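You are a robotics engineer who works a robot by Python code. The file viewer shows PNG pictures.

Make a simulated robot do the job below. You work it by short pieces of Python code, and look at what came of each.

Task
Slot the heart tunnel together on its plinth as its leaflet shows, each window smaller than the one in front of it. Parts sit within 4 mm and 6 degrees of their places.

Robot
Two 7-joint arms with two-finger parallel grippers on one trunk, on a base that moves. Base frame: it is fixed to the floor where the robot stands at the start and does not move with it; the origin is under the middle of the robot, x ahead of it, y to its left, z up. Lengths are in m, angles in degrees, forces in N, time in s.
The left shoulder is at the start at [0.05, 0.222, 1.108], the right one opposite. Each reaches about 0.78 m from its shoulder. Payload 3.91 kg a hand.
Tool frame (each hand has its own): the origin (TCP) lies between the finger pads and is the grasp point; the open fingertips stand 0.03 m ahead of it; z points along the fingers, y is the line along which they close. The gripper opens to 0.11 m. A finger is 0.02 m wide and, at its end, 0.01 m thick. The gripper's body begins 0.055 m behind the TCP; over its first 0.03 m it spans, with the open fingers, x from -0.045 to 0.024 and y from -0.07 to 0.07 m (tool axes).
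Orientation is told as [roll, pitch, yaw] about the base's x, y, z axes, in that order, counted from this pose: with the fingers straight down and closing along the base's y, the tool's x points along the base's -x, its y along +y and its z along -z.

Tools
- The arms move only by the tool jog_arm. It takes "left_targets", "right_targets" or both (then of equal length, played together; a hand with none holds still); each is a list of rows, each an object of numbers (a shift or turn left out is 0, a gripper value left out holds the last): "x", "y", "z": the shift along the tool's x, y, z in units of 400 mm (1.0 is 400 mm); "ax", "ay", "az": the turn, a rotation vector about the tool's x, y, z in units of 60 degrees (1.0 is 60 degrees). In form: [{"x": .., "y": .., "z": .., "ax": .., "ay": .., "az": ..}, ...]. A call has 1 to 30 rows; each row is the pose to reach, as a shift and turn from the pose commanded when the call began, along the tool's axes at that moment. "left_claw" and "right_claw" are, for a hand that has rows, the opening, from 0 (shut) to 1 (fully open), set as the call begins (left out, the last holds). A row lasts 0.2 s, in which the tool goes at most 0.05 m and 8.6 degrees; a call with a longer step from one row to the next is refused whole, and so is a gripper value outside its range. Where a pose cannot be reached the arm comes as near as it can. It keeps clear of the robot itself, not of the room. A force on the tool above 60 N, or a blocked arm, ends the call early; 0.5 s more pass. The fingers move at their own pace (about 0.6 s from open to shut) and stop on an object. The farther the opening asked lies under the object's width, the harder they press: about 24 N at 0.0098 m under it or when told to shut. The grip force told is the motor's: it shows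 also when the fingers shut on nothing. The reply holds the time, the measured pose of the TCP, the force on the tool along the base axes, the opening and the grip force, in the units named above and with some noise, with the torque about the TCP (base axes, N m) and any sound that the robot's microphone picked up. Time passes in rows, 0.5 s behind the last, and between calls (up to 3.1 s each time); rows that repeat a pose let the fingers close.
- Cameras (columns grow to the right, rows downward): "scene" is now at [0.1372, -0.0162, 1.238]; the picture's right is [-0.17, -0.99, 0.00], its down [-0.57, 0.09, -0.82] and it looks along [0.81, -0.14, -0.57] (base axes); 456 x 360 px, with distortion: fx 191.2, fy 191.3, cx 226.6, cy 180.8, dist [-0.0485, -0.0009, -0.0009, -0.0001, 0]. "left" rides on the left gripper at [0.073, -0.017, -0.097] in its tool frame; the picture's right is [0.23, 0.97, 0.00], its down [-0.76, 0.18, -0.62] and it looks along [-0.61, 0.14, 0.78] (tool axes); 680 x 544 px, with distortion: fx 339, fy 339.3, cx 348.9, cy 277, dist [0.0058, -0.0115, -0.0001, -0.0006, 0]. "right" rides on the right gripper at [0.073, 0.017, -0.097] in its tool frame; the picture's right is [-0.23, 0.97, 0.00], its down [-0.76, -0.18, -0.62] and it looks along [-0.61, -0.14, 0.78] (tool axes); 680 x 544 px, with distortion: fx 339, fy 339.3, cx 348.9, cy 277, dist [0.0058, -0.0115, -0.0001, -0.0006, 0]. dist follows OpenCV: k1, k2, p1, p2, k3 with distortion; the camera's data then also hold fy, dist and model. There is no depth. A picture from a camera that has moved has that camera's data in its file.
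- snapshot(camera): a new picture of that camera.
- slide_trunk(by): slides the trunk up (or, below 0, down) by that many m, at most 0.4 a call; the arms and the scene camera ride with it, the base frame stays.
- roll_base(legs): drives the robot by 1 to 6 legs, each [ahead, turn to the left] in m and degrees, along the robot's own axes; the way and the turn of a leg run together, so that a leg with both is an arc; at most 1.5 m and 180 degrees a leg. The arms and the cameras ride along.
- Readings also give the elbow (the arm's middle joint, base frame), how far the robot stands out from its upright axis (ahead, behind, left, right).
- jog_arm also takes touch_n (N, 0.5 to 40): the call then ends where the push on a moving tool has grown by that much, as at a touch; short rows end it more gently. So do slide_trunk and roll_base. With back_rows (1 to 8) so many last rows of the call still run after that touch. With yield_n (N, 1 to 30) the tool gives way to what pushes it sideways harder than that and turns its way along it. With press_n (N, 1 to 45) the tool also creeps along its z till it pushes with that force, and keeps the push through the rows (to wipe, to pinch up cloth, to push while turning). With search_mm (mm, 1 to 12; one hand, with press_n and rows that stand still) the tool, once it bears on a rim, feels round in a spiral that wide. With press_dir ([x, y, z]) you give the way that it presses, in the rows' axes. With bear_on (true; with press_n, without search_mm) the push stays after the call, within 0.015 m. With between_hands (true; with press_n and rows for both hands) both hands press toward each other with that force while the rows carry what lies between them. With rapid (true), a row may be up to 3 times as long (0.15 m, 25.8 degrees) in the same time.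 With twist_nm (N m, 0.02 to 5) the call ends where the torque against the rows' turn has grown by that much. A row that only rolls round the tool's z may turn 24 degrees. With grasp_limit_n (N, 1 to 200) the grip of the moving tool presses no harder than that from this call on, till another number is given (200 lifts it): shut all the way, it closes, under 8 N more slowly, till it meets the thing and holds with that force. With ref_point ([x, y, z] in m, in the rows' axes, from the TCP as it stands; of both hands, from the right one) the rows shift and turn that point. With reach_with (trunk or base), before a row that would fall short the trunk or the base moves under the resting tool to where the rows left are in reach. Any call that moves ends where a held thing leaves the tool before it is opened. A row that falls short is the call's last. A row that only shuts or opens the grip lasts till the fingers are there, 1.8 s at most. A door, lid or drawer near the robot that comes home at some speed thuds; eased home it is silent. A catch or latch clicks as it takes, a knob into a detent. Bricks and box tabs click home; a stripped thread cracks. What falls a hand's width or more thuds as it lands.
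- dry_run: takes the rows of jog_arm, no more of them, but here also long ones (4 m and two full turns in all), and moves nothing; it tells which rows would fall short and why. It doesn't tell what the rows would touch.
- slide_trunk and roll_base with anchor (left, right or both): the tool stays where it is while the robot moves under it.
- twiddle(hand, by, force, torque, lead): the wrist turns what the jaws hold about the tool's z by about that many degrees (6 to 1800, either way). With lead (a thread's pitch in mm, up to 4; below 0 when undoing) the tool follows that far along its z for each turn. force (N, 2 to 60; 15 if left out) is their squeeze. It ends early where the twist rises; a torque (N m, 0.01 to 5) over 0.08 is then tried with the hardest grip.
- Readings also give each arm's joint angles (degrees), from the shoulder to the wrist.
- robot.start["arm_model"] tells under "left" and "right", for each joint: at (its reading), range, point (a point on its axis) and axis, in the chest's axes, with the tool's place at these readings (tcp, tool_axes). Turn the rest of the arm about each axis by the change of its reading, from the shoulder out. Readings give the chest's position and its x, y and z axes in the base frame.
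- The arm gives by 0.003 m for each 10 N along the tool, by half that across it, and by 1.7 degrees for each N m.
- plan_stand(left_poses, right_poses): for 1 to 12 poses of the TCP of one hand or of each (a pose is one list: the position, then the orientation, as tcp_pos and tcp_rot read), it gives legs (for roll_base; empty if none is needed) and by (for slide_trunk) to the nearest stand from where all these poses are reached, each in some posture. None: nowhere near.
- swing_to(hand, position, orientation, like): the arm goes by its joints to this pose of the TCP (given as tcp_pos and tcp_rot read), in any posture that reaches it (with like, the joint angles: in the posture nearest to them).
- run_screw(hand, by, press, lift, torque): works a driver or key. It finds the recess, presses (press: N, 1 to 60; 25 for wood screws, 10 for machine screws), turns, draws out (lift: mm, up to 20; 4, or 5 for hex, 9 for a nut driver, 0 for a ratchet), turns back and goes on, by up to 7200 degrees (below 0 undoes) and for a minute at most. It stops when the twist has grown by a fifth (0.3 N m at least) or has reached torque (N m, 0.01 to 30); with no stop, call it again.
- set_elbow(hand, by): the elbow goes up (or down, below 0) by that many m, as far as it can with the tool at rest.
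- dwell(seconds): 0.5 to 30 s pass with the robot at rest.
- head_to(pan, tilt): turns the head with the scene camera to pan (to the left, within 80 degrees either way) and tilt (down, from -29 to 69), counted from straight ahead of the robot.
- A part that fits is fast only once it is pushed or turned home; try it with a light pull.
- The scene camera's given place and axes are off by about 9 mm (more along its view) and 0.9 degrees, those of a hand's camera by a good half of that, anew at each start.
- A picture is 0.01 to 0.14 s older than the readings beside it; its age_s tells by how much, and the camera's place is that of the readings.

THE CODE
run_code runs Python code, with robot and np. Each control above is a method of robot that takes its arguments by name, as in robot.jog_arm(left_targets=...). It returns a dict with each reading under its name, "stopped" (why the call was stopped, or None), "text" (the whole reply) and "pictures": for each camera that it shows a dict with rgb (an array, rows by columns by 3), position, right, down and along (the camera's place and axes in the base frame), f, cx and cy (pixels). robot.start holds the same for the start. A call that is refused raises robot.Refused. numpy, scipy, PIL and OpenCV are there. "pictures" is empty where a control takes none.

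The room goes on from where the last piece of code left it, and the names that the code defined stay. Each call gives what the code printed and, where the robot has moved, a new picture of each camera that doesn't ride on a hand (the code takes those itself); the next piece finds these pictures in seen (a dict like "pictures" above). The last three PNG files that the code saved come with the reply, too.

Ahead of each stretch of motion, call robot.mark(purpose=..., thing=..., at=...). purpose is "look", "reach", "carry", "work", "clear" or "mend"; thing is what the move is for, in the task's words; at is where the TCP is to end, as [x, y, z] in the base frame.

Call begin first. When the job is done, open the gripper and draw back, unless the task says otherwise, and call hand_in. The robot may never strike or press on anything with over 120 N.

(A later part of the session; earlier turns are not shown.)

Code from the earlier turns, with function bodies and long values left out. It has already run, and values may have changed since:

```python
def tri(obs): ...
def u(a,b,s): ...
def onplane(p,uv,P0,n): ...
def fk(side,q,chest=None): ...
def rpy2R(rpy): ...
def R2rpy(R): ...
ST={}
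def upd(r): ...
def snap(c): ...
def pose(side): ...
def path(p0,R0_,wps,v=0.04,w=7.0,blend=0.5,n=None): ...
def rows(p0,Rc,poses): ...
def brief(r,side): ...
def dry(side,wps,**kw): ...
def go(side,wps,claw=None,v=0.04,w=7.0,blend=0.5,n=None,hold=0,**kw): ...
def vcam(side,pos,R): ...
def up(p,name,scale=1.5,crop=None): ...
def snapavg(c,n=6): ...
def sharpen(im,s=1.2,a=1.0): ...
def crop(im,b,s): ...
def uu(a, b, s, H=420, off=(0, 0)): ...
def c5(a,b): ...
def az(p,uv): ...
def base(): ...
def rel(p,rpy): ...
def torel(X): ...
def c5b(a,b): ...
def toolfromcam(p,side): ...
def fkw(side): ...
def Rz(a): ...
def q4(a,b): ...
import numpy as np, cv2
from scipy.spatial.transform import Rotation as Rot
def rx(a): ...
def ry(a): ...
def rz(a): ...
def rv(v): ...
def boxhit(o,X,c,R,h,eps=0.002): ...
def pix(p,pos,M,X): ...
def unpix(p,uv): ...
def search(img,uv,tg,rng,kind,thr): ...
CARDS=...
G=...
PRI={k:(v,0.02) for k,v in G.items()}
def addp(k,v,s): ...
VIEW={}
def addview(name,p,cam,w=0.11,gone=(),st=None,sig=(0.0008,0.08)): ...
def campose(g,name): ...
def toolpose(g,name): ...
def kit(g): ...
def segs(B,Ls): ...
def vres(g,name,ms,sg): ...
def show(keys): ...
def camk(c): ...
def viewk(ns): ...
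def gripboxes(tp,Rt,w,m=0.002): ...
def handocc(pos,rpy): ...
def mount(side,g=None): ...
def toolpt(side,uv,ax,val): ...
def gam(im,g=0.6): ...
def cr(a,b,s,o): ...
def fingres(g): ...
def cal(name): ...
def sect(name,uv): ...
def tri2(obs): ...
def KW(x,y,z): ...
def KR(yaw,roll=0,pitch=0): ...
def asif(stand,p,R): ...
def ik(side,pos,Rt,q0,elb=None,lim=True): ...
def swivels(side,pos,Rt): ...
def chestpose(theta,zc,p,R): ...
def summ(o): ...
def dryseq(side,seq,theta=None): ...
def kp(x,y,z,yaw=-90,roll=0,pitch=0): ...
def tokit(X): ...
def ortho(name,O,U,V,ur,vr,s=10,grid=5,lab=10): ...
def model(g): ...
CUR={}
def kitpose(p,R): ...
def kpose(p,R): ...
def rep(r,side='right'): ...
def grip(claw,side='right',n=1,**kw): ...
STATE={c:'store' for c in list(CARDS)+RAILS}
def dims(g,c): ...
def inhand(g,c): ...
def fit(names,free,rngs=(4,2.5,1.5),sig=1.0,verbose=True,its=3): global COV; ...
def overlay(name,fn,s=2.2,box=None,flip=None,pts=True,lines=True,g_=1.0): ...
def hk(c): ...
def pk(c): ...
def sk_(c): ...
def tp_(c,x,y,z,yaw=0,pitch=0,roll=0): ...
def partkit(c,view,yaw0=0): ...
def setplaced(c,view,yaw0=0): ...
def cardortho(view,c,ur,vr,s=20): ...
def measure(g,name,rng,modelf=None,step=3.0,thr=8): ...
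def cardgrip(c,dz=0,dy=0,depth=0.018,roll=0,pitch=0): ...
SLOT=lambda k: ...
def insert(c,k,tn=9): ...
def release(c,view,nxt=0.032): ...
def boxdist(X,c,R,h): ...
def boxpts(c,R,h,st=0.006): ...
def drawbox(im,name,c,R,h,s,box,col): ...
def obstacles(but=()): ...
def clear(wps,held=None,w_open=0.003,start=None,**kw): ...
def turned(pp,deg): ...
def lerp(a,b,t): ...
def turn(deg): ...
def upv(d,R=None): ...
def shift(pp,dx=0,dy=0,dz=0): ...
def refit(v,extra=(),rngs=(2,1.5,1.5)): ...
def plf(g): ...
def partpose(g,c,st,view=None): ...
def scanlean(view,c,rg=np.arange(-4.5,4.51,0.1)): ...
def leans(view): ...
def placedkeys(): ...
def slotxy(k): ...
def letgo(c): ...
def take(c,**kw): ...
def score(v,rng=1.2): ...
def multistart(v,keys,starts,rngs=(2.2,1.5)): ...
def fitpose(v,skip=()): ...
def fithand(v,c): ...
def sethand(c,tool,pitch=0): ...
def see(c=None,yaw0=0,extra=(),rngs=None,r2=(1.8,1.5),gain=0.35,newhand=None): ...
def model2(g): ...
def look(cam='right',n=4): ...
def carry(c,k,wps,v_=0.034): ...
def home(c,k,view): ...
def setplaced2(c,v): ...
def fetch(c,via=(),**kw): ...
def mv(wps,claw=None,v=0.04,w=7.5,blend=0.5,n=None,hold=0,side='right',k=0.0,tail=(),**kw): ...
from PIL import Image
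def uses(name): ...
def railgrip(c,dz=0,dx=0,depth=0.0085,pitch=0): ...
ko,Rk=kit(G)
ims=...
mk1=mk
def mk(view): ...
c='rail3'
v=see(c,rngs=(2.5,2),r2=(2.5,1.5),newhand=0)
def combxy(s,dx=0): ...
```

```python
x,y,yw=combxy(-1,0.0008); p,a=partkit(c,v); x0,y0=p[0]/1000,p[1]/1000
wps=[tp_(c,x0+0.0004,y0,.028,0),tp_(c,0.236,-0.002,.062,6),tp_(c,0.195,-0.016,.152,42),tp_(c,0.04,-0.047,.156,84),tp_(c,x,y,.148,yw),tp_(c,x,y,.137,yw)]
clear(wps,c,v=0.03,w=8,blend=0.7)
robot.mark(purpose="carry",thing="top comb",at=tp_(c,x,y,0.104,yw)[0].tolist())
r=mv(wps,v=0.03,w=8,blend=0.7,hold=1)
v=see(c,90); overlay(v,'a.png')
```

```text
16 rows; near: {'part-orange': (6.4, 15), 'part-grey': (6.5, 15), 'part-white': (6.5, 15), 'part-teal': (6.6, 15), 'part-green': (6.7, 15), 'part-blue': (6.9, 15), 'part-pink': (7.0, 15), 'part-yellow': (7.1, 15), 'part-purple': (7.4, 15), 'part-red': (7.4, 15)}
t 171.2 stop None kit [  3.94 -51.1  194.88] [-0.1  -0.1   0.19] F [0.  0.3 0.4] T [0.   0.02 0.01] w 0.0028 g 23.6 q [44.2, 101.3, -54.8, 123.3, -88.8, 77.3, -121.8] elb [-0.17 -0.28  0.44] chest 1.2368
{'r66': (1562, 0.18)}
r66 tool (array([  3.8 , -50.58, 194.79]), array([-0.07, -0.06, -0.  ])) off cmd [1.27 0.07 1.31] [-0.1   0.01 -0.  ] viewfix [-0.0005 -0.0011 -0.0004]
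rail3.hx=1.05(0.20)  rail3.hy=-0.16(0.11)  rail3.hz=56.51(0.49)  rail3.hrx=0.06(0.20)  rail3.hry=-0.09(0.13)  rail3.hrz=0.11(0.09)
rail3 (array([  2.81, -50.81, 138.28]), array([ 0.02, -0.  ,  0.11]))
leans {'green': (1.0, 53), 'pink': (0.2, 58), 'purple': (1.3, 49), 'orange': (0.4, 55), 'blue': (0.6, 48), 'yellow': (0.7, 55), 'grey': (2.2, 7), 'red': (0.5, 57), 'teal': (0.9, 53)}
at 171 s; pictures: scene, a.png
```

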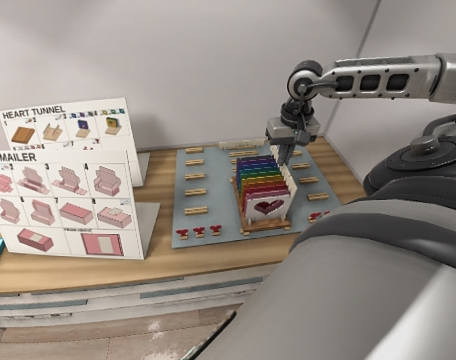

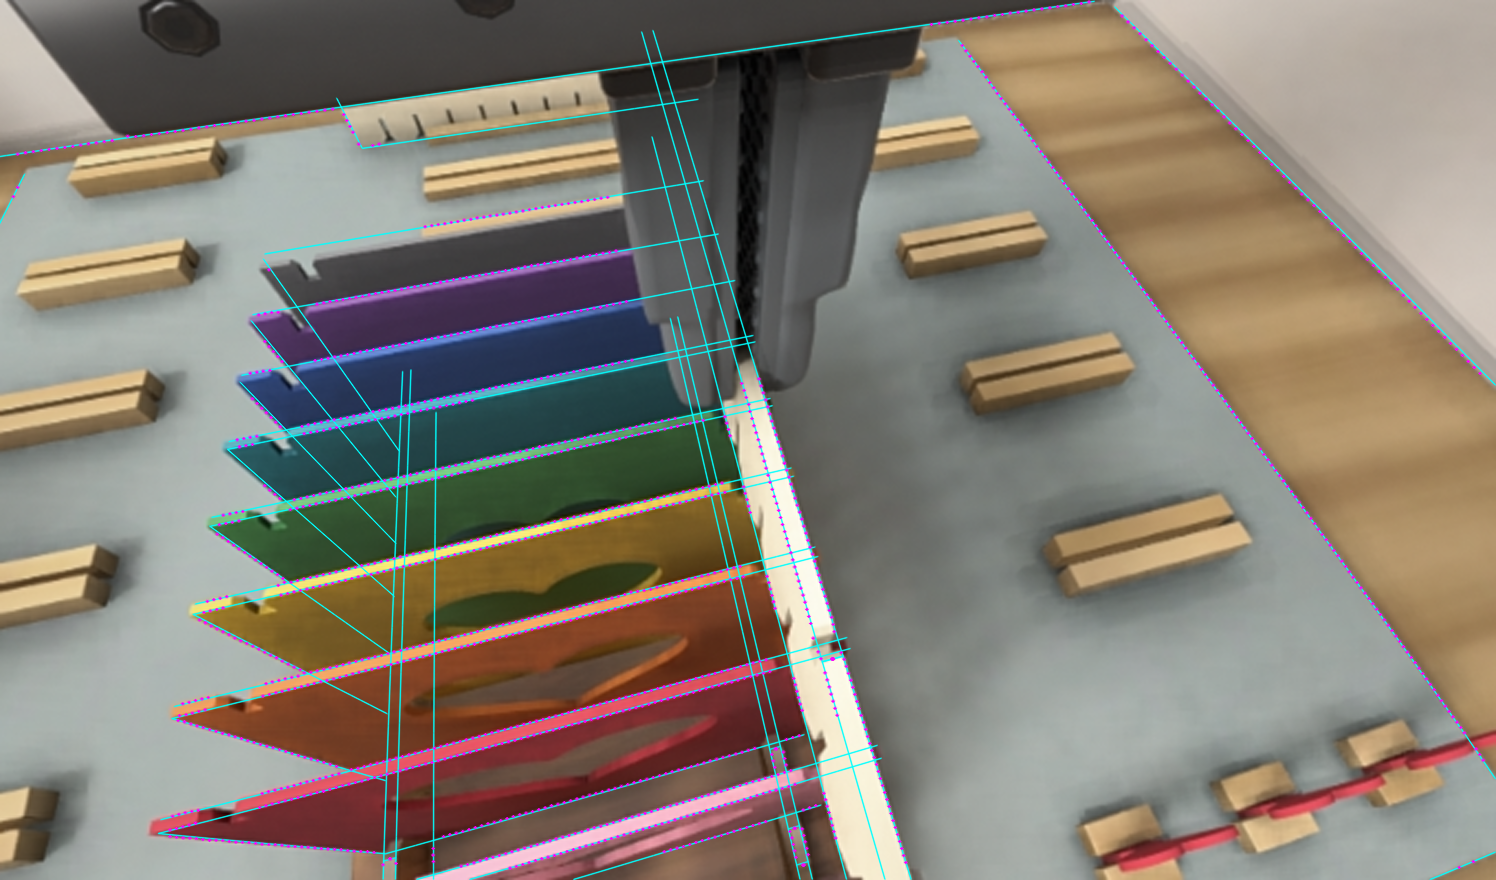

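```python
o,Rp=plf(G)
im=ortho(v,o+np.array([0,0,.1302]),Rp[:,0],Rp[:,1],(-95,100),(-66,68),s=7,grid=0)
for k in range(1,11):
    X=int((SLOT(k)*1000+95)*7); im[:25,X:X+1]=(255,255,255); im[300:330,X:X+1]=(255,255,255); im[600:630,X:X+1]=(255,255,255)
for yy in(51,-51): Y=int((68-yy)*7); im[Y:Y+1,::4]=(255,255,255)
Image.fromarray(im).save('a.png')
print(scanlean(v,'grey',np.arange(-3,1.6,0.1)))
```

```text
(-2.2999999999999994, -0.9466578073502897)
at 171 s; pictures: a.png
```

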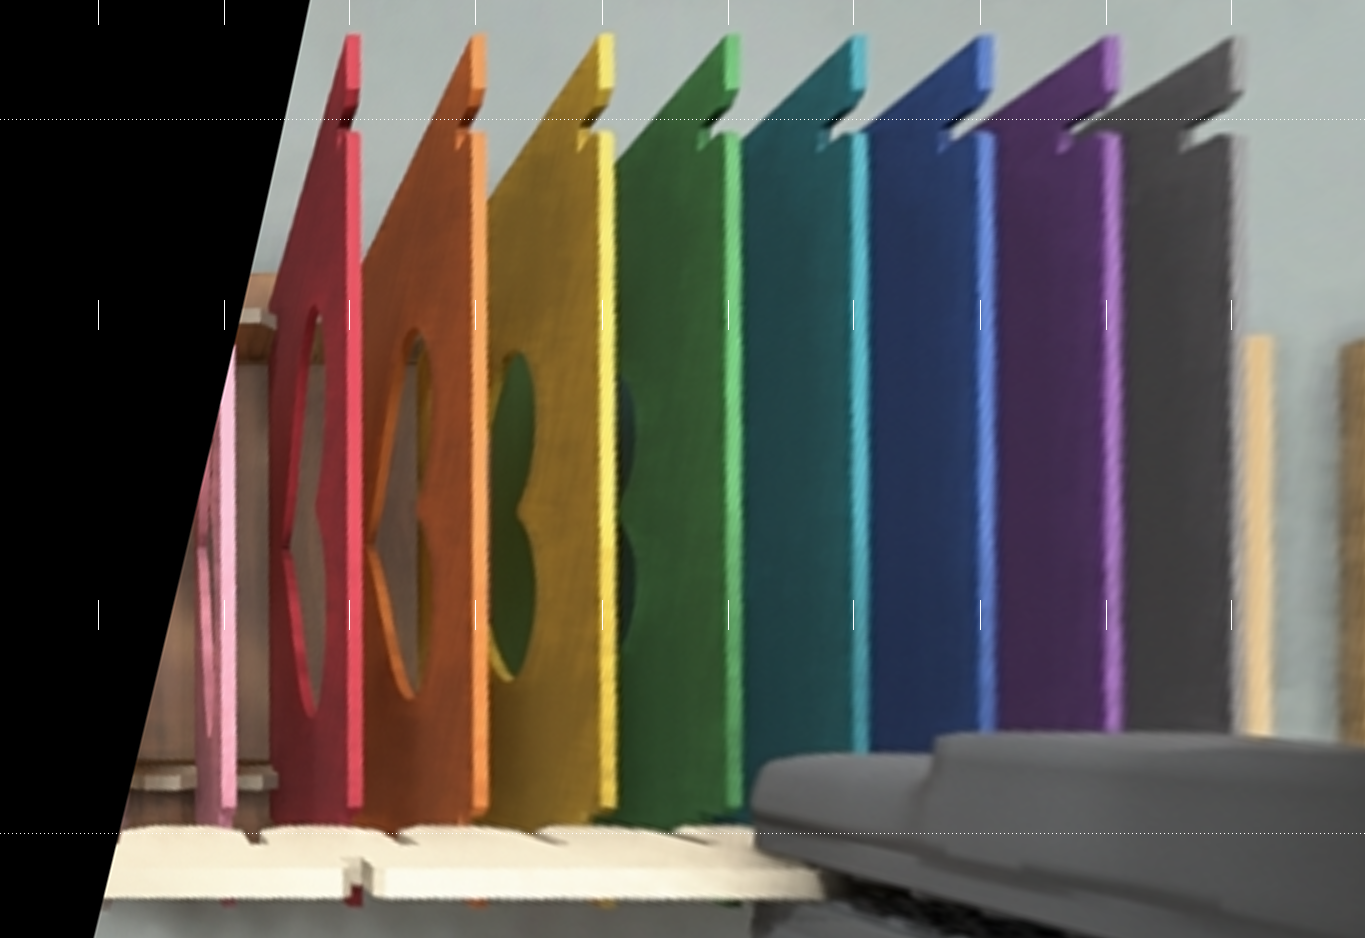

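```python
addp('grey.pry',0.2,0.3)
x,y,yw=0.0008,-0.05055,90.2
r=mv([tp_(c,x,y,.134,yw),tp_(c,x,y,.115,yw)],v=0.005,blend=0.3,k=0.7,touch_n=5)
v=see(c,90); overlay(v,'a.png')
```

```text
t 172.9 stop None kit [  2.3  -49.83 170.98] [-0.2  -0.1   0.19] F [ 0.7  0.6 -0.3] T [-0.01 -0.01  0.02] w 0.0028 g 24.1 q [42.0, 100.5, -57.5, 123.2, -91.8, 73.3, -120.9] elb [-0.16 -0.28  0.44] chest 1.2368
{'r67': (1745, 0.19)}
r67 tool (array([  1.54, -50.67, 170.62]), array([-0.22, -0.01,  0.09])) off cmd [ 0.32 -0.36 -0.3 ] [-0.17  0.06 -0.  ] viewfix [-0.0001 -0.0001  0.0004]
rail3.hx=1.07(0.20)  rail3.hy=-0.18(0.12)  rail3.hz=56.46(0.48)  rail3.hrx=0.07(0.20)  rail3.hry=-0.04(0.14)  rail3.hrz=0.09(0.09)
rail3 (array([  0.47, -51.06, 114.17]), array([-0.18,  0.06,  0.18]))
leans {'green': (0.7, 54), 'pink': (0.2, 55), 'purple': (0.9, 42), 'orange': (0.3, 55), 'blue': (0.2, 52), 'yellow': (0.5, 55), 'grey': (0.4, 9), 'red': (0.3, 56), 'teal': (0.6, 55)}
at 173 s; pictures: scene, a.png
```

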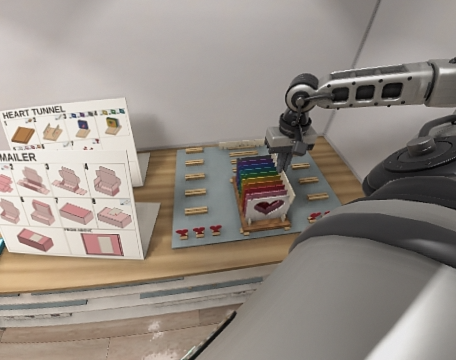

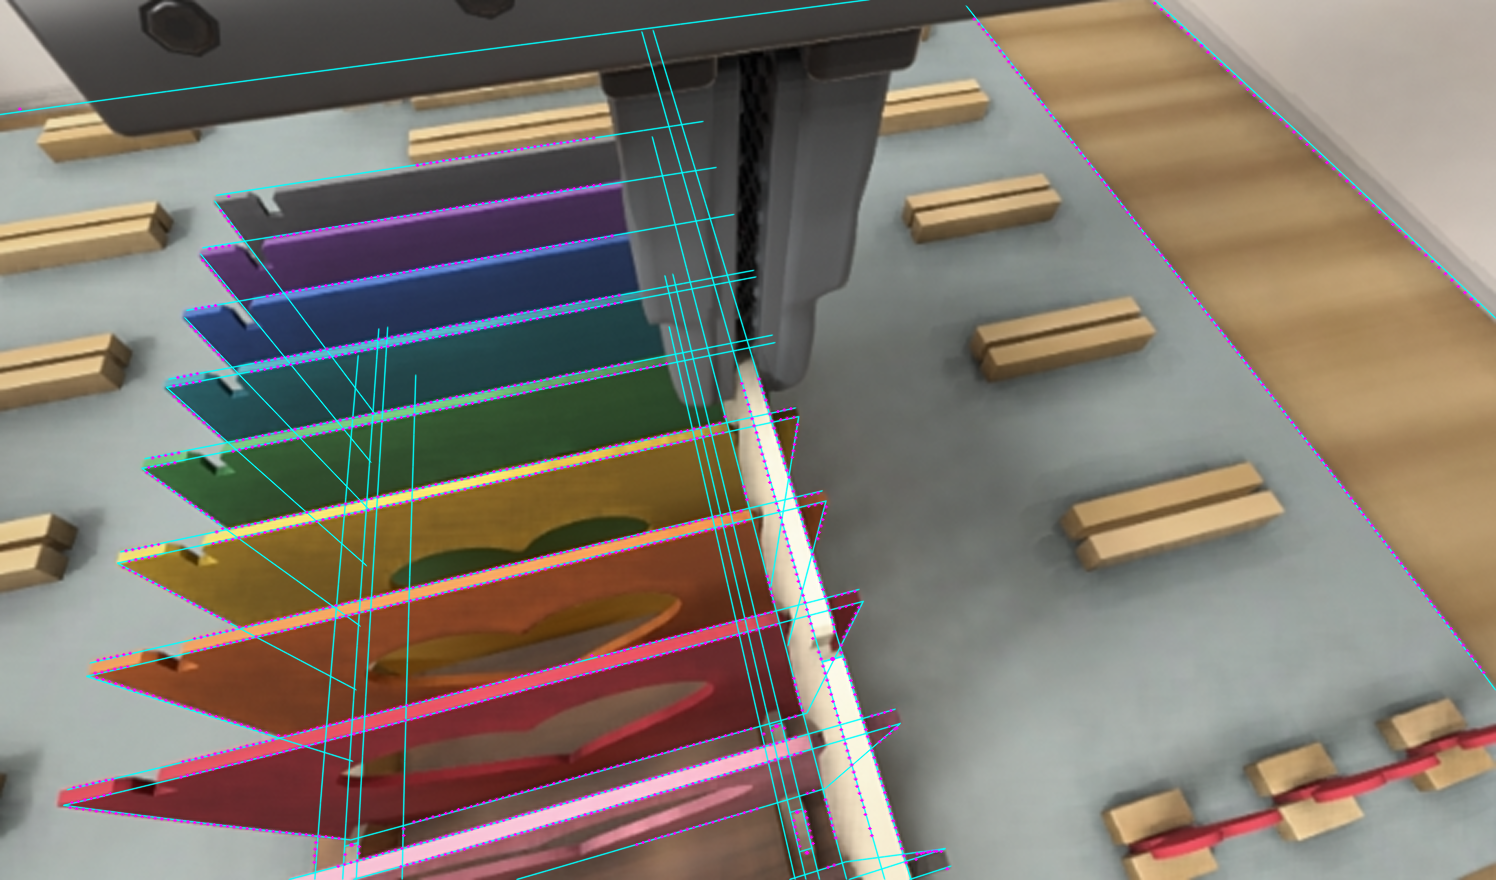

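```python
x,y,yw=0.0005,-0.0506,90.2
r=mv([tp_(c,x,y,.1115,yw),tp_(c,x,y,.100,yw)],v=0.004,blend=0.2,k=0.7,touch_n=8)
v=see(c,90); overlay(v,'a.png')
```

```text
t 174.7 stop stopped in row 6 (right hand): the force on the tool changed by as much as was asked; the commanded pose now lies on the row's line, as far along as the tool got kit [  2.07 -50.42 162.78] [-0.2  -0.1   0.19] F [-0.3 -0.2  0.7] T [-0.03  0.03 -0.02] w 0.0028 g 24.0 q [41.1, 99.8, -58.2, 122.7, -92.9, 72.1, -120.7] elb [-0.15 -0.28  0.44] chest 1.2367
    ["stopped in row 6 (right hand): the force on the tool changed by as much as was asked; the commanded pose now lies on the row's line, as far along as the tool got"]
{'r68': (1666, 0.18)}
r68 tool (array([  2.78, -50.4 , 161.75]), array([-0.24, -0.09,  0.09])) off cmd [ 1.42 -0.19 -1.19] [-0.28  0.01 -0.02] viewfix [-0.0008  0.0005  0.0005]
rail3.hx=1.08(0.20)  rail3.hy=-0.18(0.14)  rail3.hz=56.45(0.48)  rail3.hrx=0.07(0.20)  rail3.hry=-0.03(0.15)  rail3.hrz=0.08(0.09)
rail3 (array([  1.79, -50.82, 105.3 ]), array([-0.21, -0.02,  0.17]))
leans {'green': (1.1, 57), 'pink': (0.5, 54), 'purple': (1.3, 40), 'orange': (0.7, 55), 'blue': (0.7, 55), 'yellow': (0.9, 58), 'grey': (3.3, 19), 'red': (0.6, 56), 'teal': (1.0, 55)}
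at 175 s; pictures: scene, a.png
```

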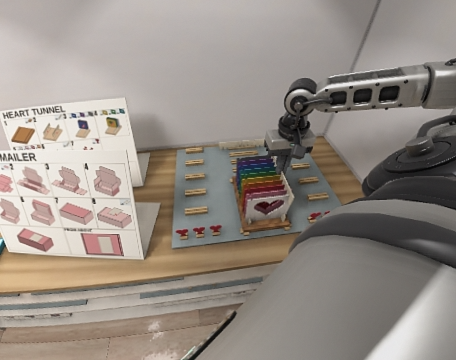

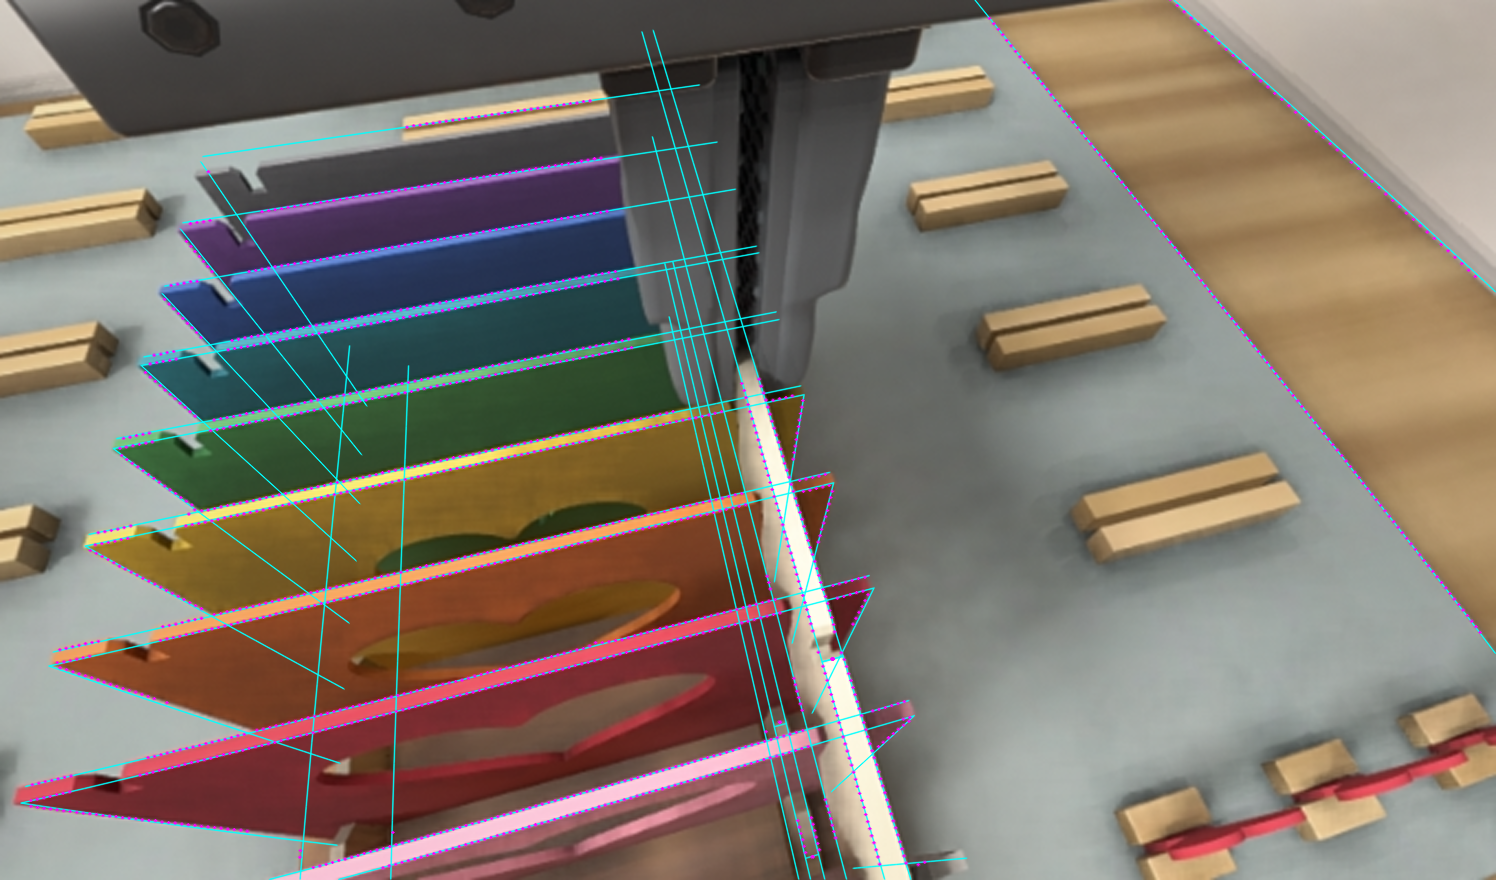

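```python
addp('grey.pry',0.6,0.3)
ko,Rk=kit(G)
for n in VIEW:
    pos,M=campose(G,n); out=[]
    for s in(1,-1):
        X=KW(-0.085,s*0.205,0.02); q=pix(VIEW[n]['p'],pos,M,X[None])[0]; H,Wd=VIEW[n]['p']['rgb'].shape[:2]
        if (X-pos)@M[2]>0.05 and 0<q[0]<Wd and 0<q[1]<(400 if VIEW[n]['cam']!='scene' else H): out.append((s,np.round(q).tolist(),round(np.linalg.norm(X-pos),2)))
    if out: print(n,np.round(tokit(pos)*1000),out)
ims=[ortho(n,KW(-0.085,0,0),-Rk[:,1],Rk[:,2],ur,(-12,55),s=9) for n,ur in(('r55',(-285,-125)),('r59',(125,285)))]
Image.fromarray(np.vstack(ims)).save('a.png')
```

```text
r0 [-374.  -38.  388.] [(1, [602.0, 223.0], np.float64(0.53)), (-1, [293.0, 291.0], np.float64(0.5))]
r2 [-187.  -25.  387.] [(1, [612.0, 73.0], np.float64(0.45)), (-1, [210.0, 166.0], np.float64(0.42))]
r4 [-186.  -25.  507.] [(1, [553.0, 56.0], np.float64(0.55)), (-1, [237.0, 133.0], np.float64(0.53))]
s0 [-521.  125.  415.] [(1, [170.0, 210.0], np.float64(0.59)), (-1, [297.0, 193.0], np.float64(0.67))]
s2 [-526.  184.  436.] [(1, [287.0, 263.0], np.float64(0.61))]
s3 [-545.  141.  379.] [(1, [198.0, 97.0], np.float64(0.59)), (-1, [340.0, 95.0], np.float64(0.68))]
s4 [-368.  144.  379.] [(1, [203.0, 146.0], np.float64(0.46)), (-1, [374.0, 149.0], np.float64(0.58))]
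s6 [-368.  144.  497.] [(1, [208.0, 172.0], np.float64(0.56)), (-1, [348.0, 174.0], np.float64(0.65))]
l0 [-325.  235.  377.] [(1, [290.0, 246.0], np.float64(0.43))]
l3 [-226.  327.  400.] [(1, [178.0, 290.0], np.float64(0.42))]
l4 [-225.  326.  520.] [(1, [212.0, 267.0], np.float64(0.53))]
r5 [-145.  148.  507.] [(1, [377.0, 80.0], np.float64(0.49))]
s7 [-359.  150.  514.] [(1, [192.0, 228.0], np.float64(0.57)), (-1, [325.0, 208.0], np.float64(0.67))]
r17 [ 160. -128.  215.] [(-1, [29.0, 245.0], np.float64(0.32))]
r18 [ 158. -129.  215.] [(-1, [34.0, 246.0], np.float64(0.32))]
r19 [100.  78. 268.] [(-1, [248.0, 353.0], np.float64(0.42))]
r20 [ 99.  78. 234.] [(-1, [241.0, 379.0], np.float64(0.4))]
r21 [159. 280. 214.] [(1, [30.0, 247.0], np.float64(0.32))]
r22 [157. 281. 216.] [(1, [35.0, 246.0], np.float64(0.32))]
r23 [ 84.  76. 269.] [(-1, [260.0, 348.0], np.float64(0.41))]
r24 [ 82.  77. 242.] [(-1, [257.0, 373.0], np.float64(0.4))]
r25 [ 83.  76. 235.] [(-1, [257.0, 378.0], np.float64(0.39))]
r29 [ 64.  79. 266.] [(-1, [278.0, 352.0], np.float64(0.4))]
r30 [ 64.  76. 244.] [(-1, [273.0, 367.0], np.float64(0.39))]
r31 [ 65.  77. 234.] [(-1, [271.0, 376.0], np.float64(0.38))]
r34 [ 48. 123. 226.] [(-1, [280.0, 256.0], np.float64(0.41))]
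r35 [ 45. 123. 204.] [(-1, [280.0, 274.0], np.float64(0.4))]
r36 [ 46. 122. 194.] [(-1, [280.0, 281.0], np.float64(0.39))]
r37 [  5. 280. 213.] [(1, [237.0, 196.0], np.float64(0.23))]
r38 [  4. 281. 214.] [(1, [238.0, 197.0], np.float64(0.23))]
r39 [ 28.  75. 243.] [(-1, [304.0, 362.0], np.float64(0.38))]
r40 [ 28.  75. 235.] [(-1, [304.0, 370.0], np.float64(0.37))]
r41 [   2. -129.  215.] [(-1, [240.0, 196.0], np.float64(0.23))]
r42 [   7. -131.  212.] [(-1, [233.0, 197.0], np.float64(0.23))]
r43 [ 10.  76. 244.] [(-1, [321.0, 360.0], np.float64(0.37))]
r44 [ 10.  75. 233.] [(-1, [320.0, 370.0], np.float64(0.36))]
r47 [170.  36. 377.] [(-1, [248.0, 296.0], np.float64(0.5))]
r48 [ -9.  74. 249.] [(-1, [338.0, 356.0], np.float64(0.37))]
r49 [ -8.  76. 236.] [(-1, [337.0, 364.0], np.float64(0.36))]
r52 [-25.  76. 249.] [(-1, [355.0, 351.0], np.float64(0.37))]
r53 [-25.  75. 233.] [(-1, [353.0, 363.0], np.float64(0.36))]
r55 [ 81. 281. 216.] [(1, [133.0, 222.0], np.float64(0.27))]
r56 [ 80. 281. 216.] [(1, [131.0, 222.0], np.float64(0.27))]
r57 [-43.  76. 249.] [(-1, [369.0, 350.0], np.float64(0.37))]
r58 [-44.  77. 236.] [(-1, [371.0, 361.0], np.float64(0.36))]
r59 [  81. -129.  216.] [(-1, [130.0, 223.0], np.float64(0.27))]
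r60 [  82. -127.  218.] [(-1, [131.0, 222.0], np.float64(0.27))]
r61 [-61.  77. 249.] [(-1, [387.0, 346.0], np.float64(0.36))]
r62 [-62.  76. 236.] [(-1, [388.0, 356.0], np.float64(0.36))]
r63 [-62.  77. 272.] [(-1, [386.0, 330.0], np.float64(0.38))]
r66 [-72. -31. 288.] [(-1, [92.0, 56.0], np.float64(0.32))]
r67 [-75. -31. 263.] [(-1, [73.0, 65.0], np.float64(0.3))]
r68 [-73. -31. 254.] [(-1, [62.0, 64.0], np.float64(0.29))]
at 175 s; pictures: a.png
```

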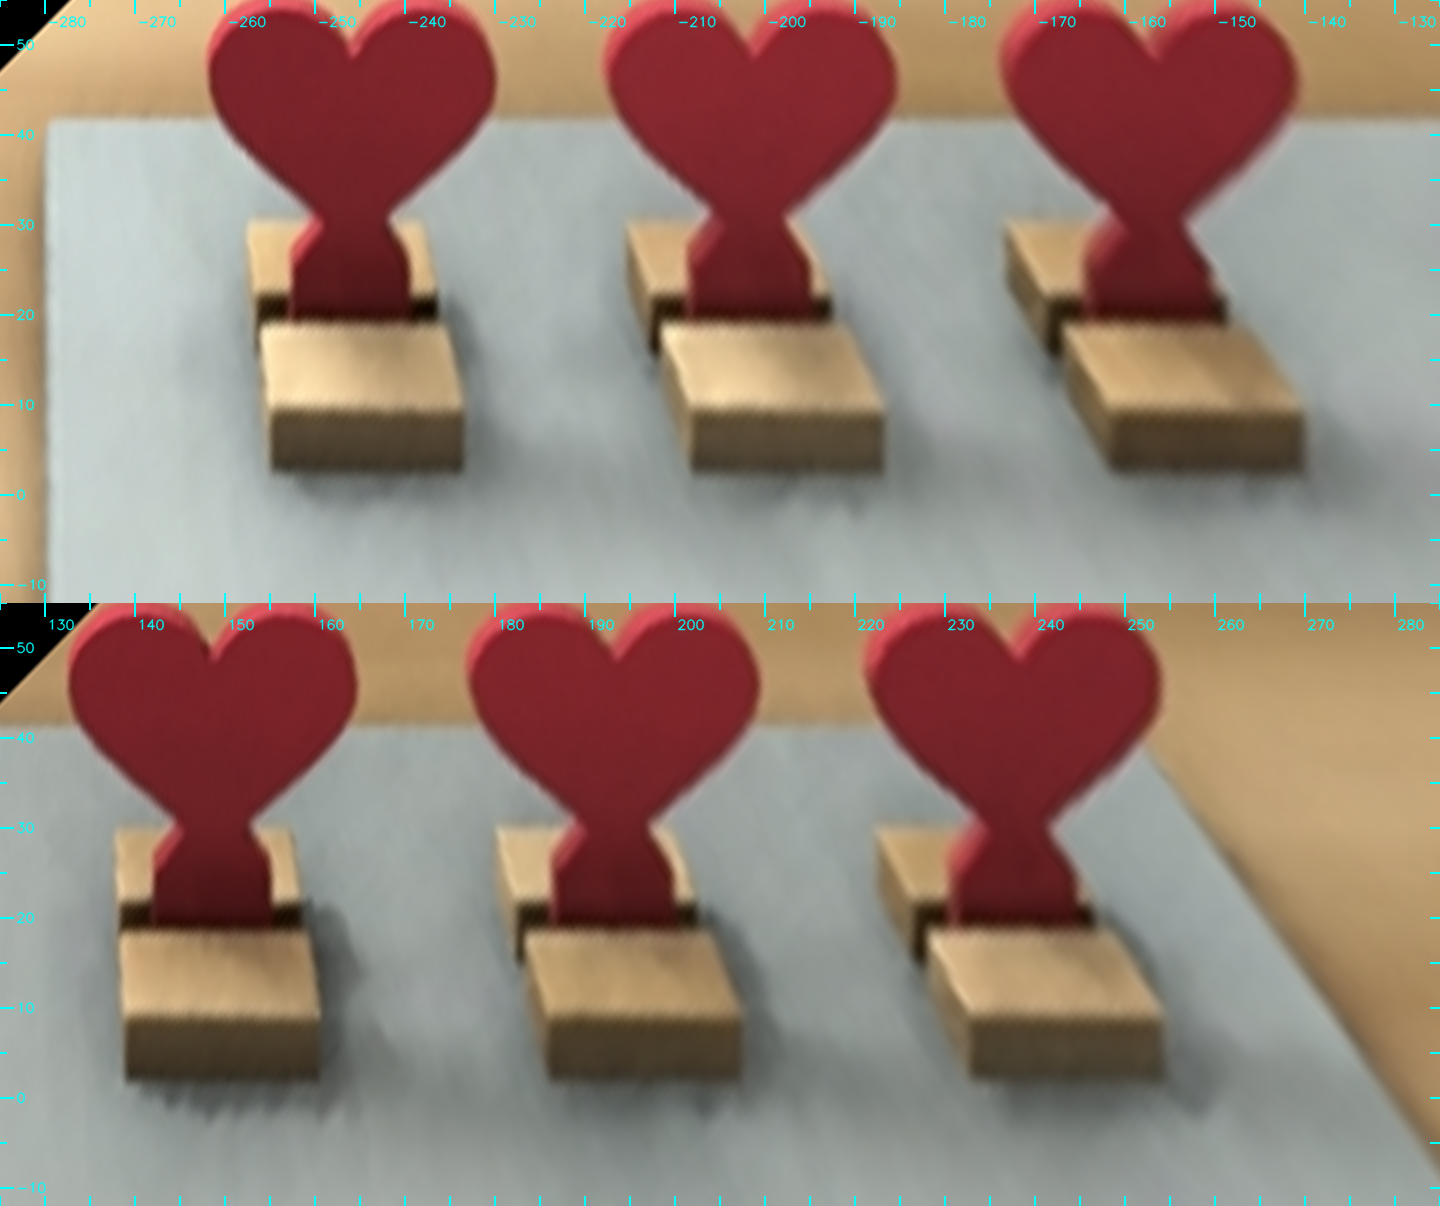

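```python
ims=[ortho(n,KW(x_,0,0),-Rk[:,1],Rk[:,2],ur,(-3,50),s=10) for n,ur,x_ in(('r55',(-275,-130),-.0948),('r37',(-275,-130),-.0948),('r59',(130,275),-.0948))]
Image.fromarray(np.vstack(ims)).save('a.png')
ims=[ortho(n,KW(x_,0,0),-Rk[:,1],Rk[:,2],ur,(-3,50),s=8) for n,ur,x_ in(('l0',(-275,-130),-.0968),('r0',(-275,-130),-.0968),('r0',(130,275),-.0968))]
Image.fromarray(np.vstack(ims)).save('b.png')
ims=[ortho(n,KW(0,0,0.042),-Rk[:,1],Rk[:,0],(130,275),(-115,-75),s=9) for n in('r66','r68')]
Image.fromarray(np.vstack(ims)).save('c.png')
```

```text
at 175 s; pictures: a.png, b.png, c.png
```

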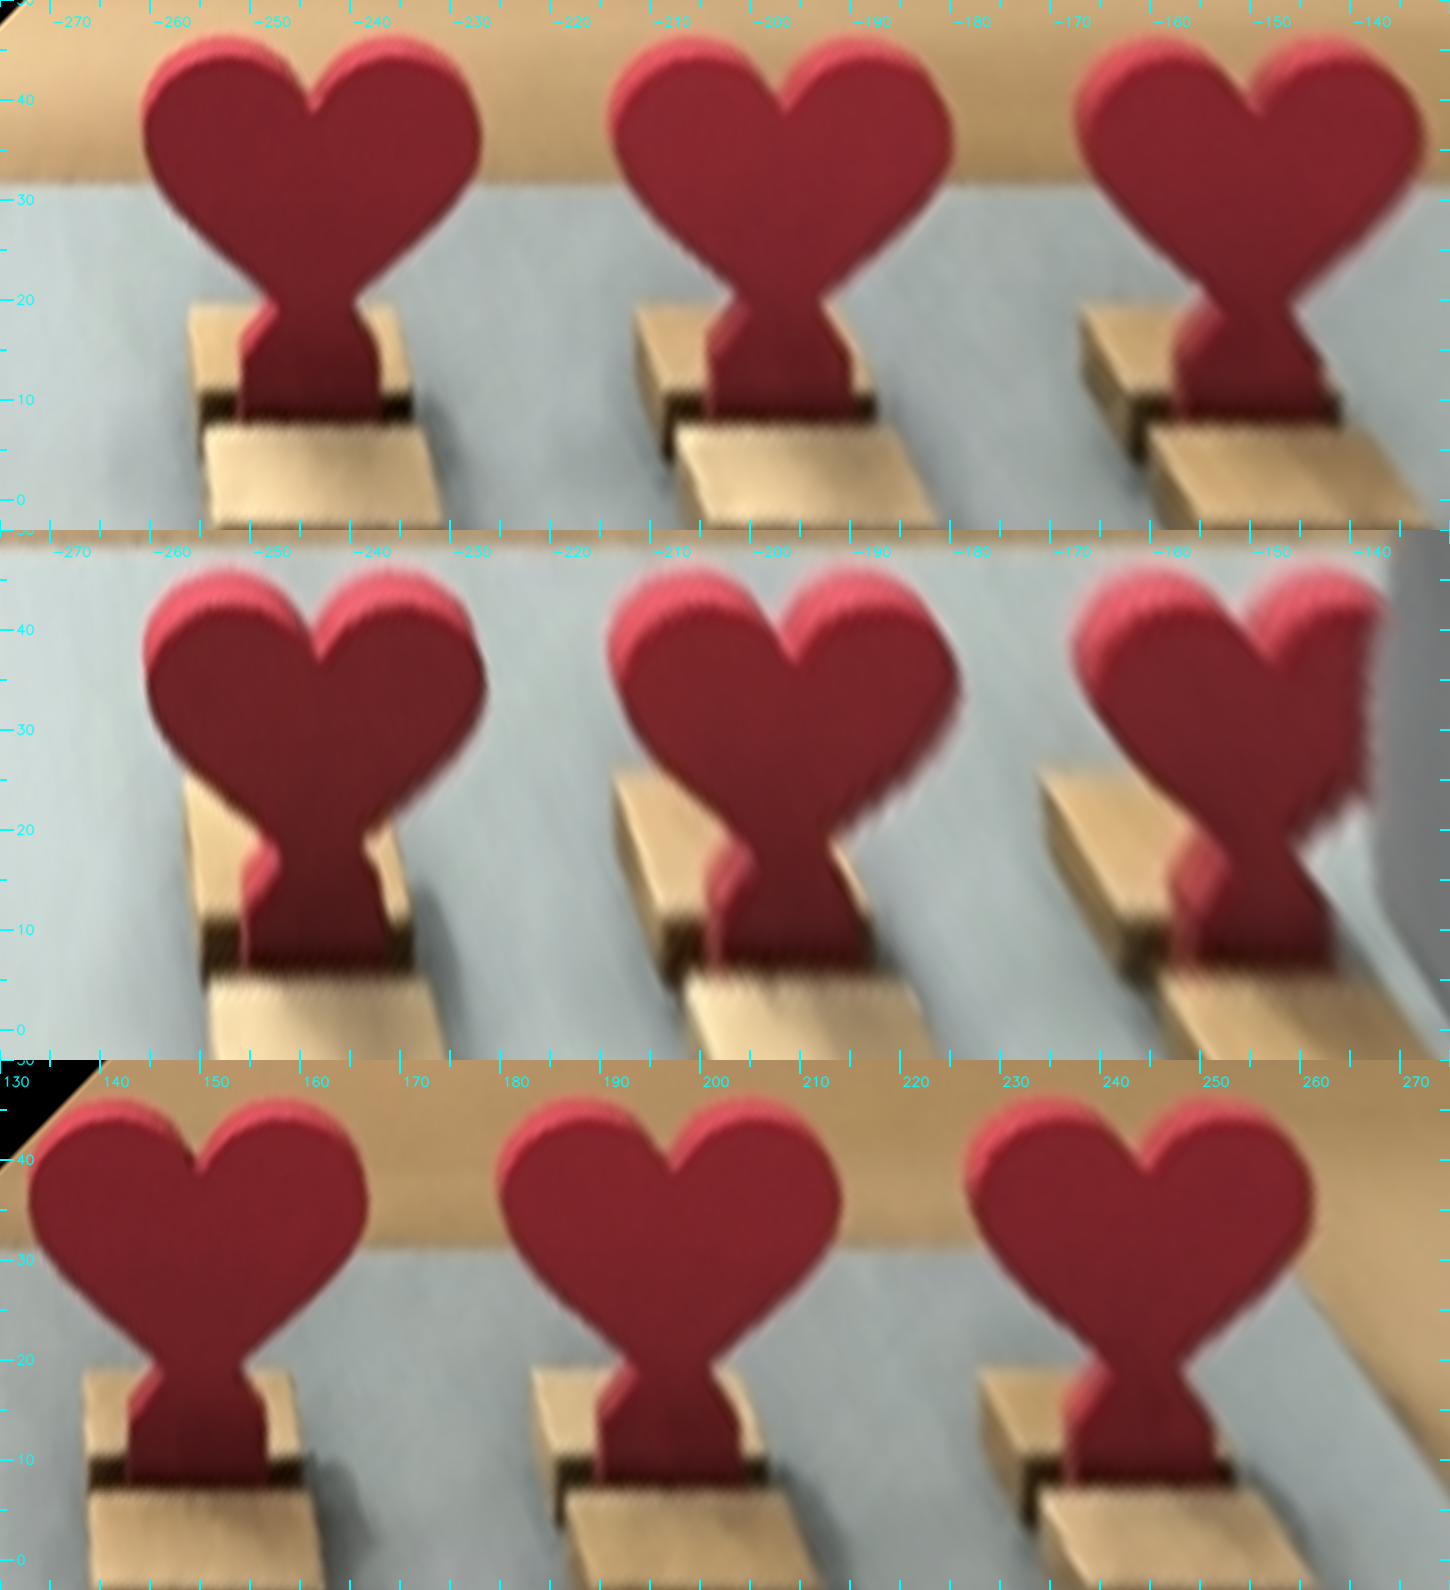

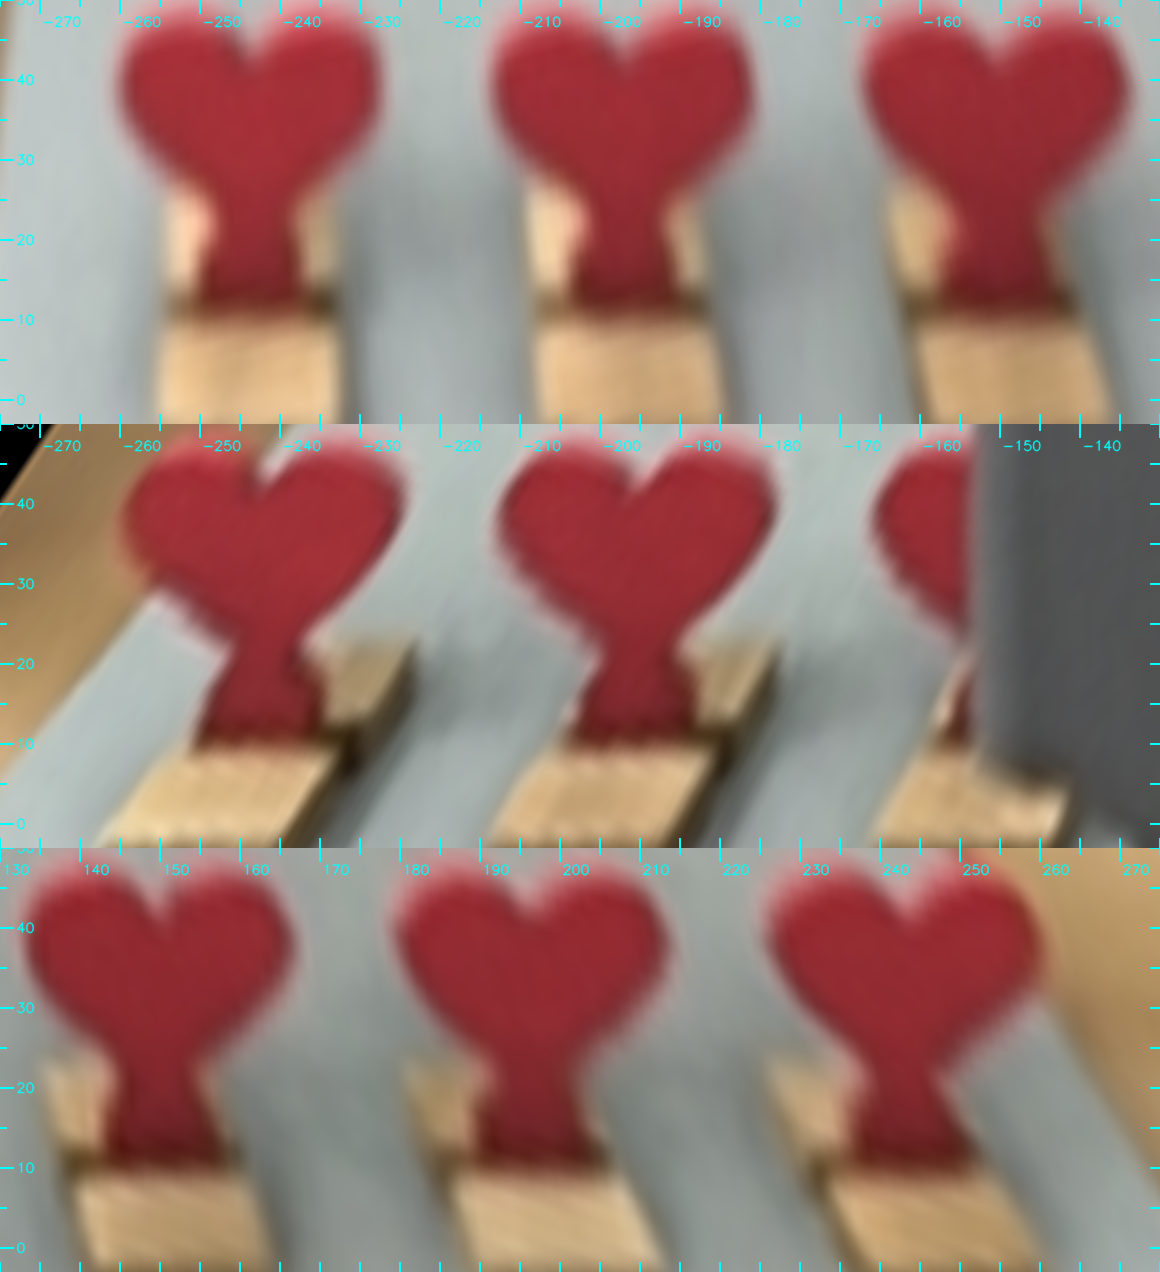

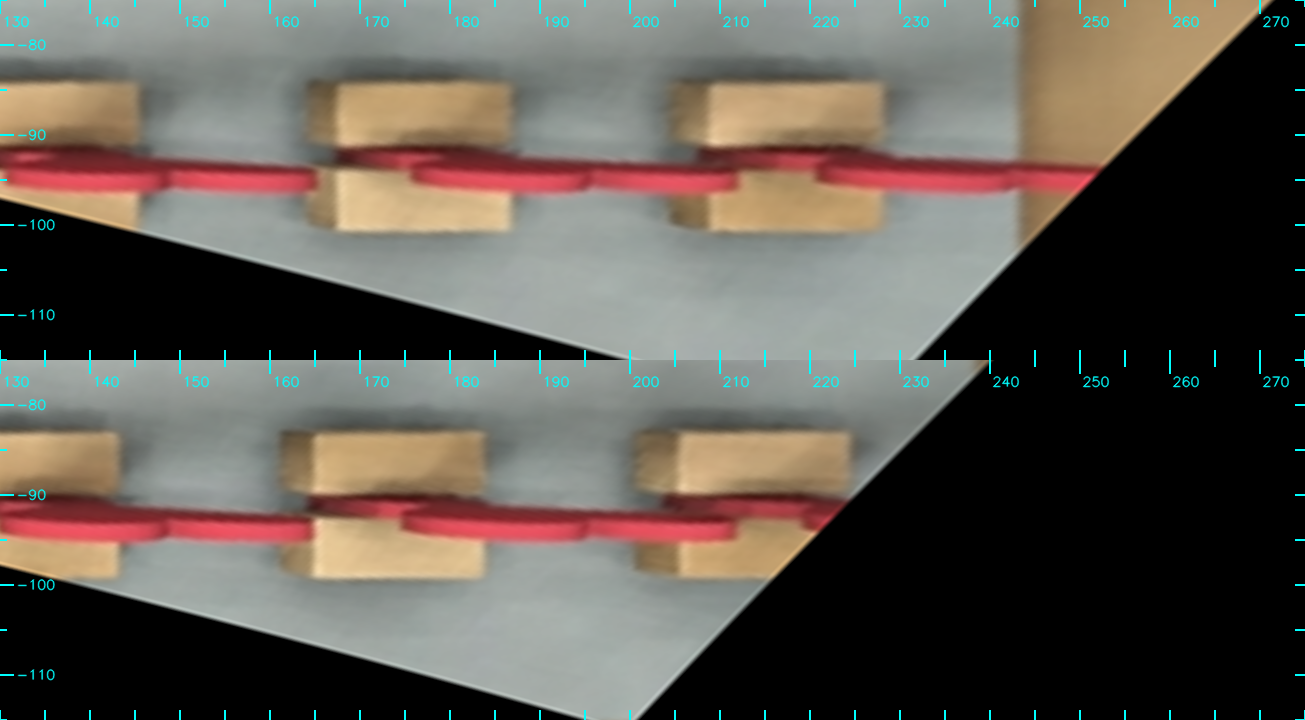

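```python
def setplacedR(c,v):
    p,R=partpose(G,c,'held',v); o,Rp=plf(G); X=Rp.T@(p-o); rr=np.degrees(Rot.from_matrix((Rp@rz(90)).T@R).as_rotvec())
    for i,k in enumerate('xyz'): addp(c+'.p'+k,X[i],[0.001,0.0005,0.001][i]); addp(c+'.pr'+k,rr[i],[0.3,1.0,0.3][i])
    STATE[c]='placed'
setplacedR('rail3',v); addp('rail3.pz',0.1045,0.001); addp('rail3.px',0.001,0.001)
robot.mark(purpose="clear",thing="top comb",at=upv(.04)[0].tolist())
r=grip(0.10); r=mv([upv(0.04)],v=0.02,n=2)
leans0=leans
def leans(view):
    out={}
    for c,s in VIEW[view]['state'].items():
        if s=='placed' and c in CARDS:
            a,sc=scanlean(view,c,np.arange(-1.5,1.81,0.1))
            if sc>25: G[c+'.pry']=a; PRI[c+'.pry']=(a,0.3); out[c]=(round(a,1),round(sc))
    return out
v=see(extra=pk('rail3')); overlay(v,'a.png')
```

```text
t 175.3 stop None kit [  0.84 -51.06 161.68] [ 0.2  -0.2  -0.01] F [ 0.8 -0.   0.8] T [-0.02  0.03  0.01] w 0.0107 g 0.0 q [41.0, 100.3, -58.5, 122.9, -92.7, 71.3, -121.0] elb [-0.16 -0.28  0.44] chest 1.2369
t 176.2 stop None kit [ -0.1  -51.82 202.58] [ 0.2  -0.2  -0.01] F [ 0.5 -0.2 -0.4] T [ 0.    0.   -0.01] w 0.0108 g 0.0 q [43.8, 103.0, -53.8, 124.3, -87.4, 76.9, -122.2] elb [-0.17 -0.28  0.45] chest 1.2368
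{'r69': (1609, 0.2)}
r69 tool (array([ -0.36, -52.64, 201.5 ]), array([ 0.22, -0.21,  0.05])) off cmd [-2.22 -2.36 -1.02] [ 0.28 -0.12 -0.05] viewfix [-0.0011 -0.001  -0.0001]
rail3.px=0.62(0.29)  rail3.py=-50.67(0.17)  rail3.pz=104.53(0.55)  rail3.prx=0.01(0.29)  rail3.pry=-0.08(0.20)  rail3.prz=-0.03(0.10)
leans {'green': (0.9, 52), 'pink': (0.3, 60), 'purple': (1.0, 44), 'orange': (0.5, 54), 'blue': (0.5, 53), 'yellow': (0.5, 55), 'red': (0.3, 57), 'teal': (0.7, 51)}
at 176 s; pictures: scene, a.png
```

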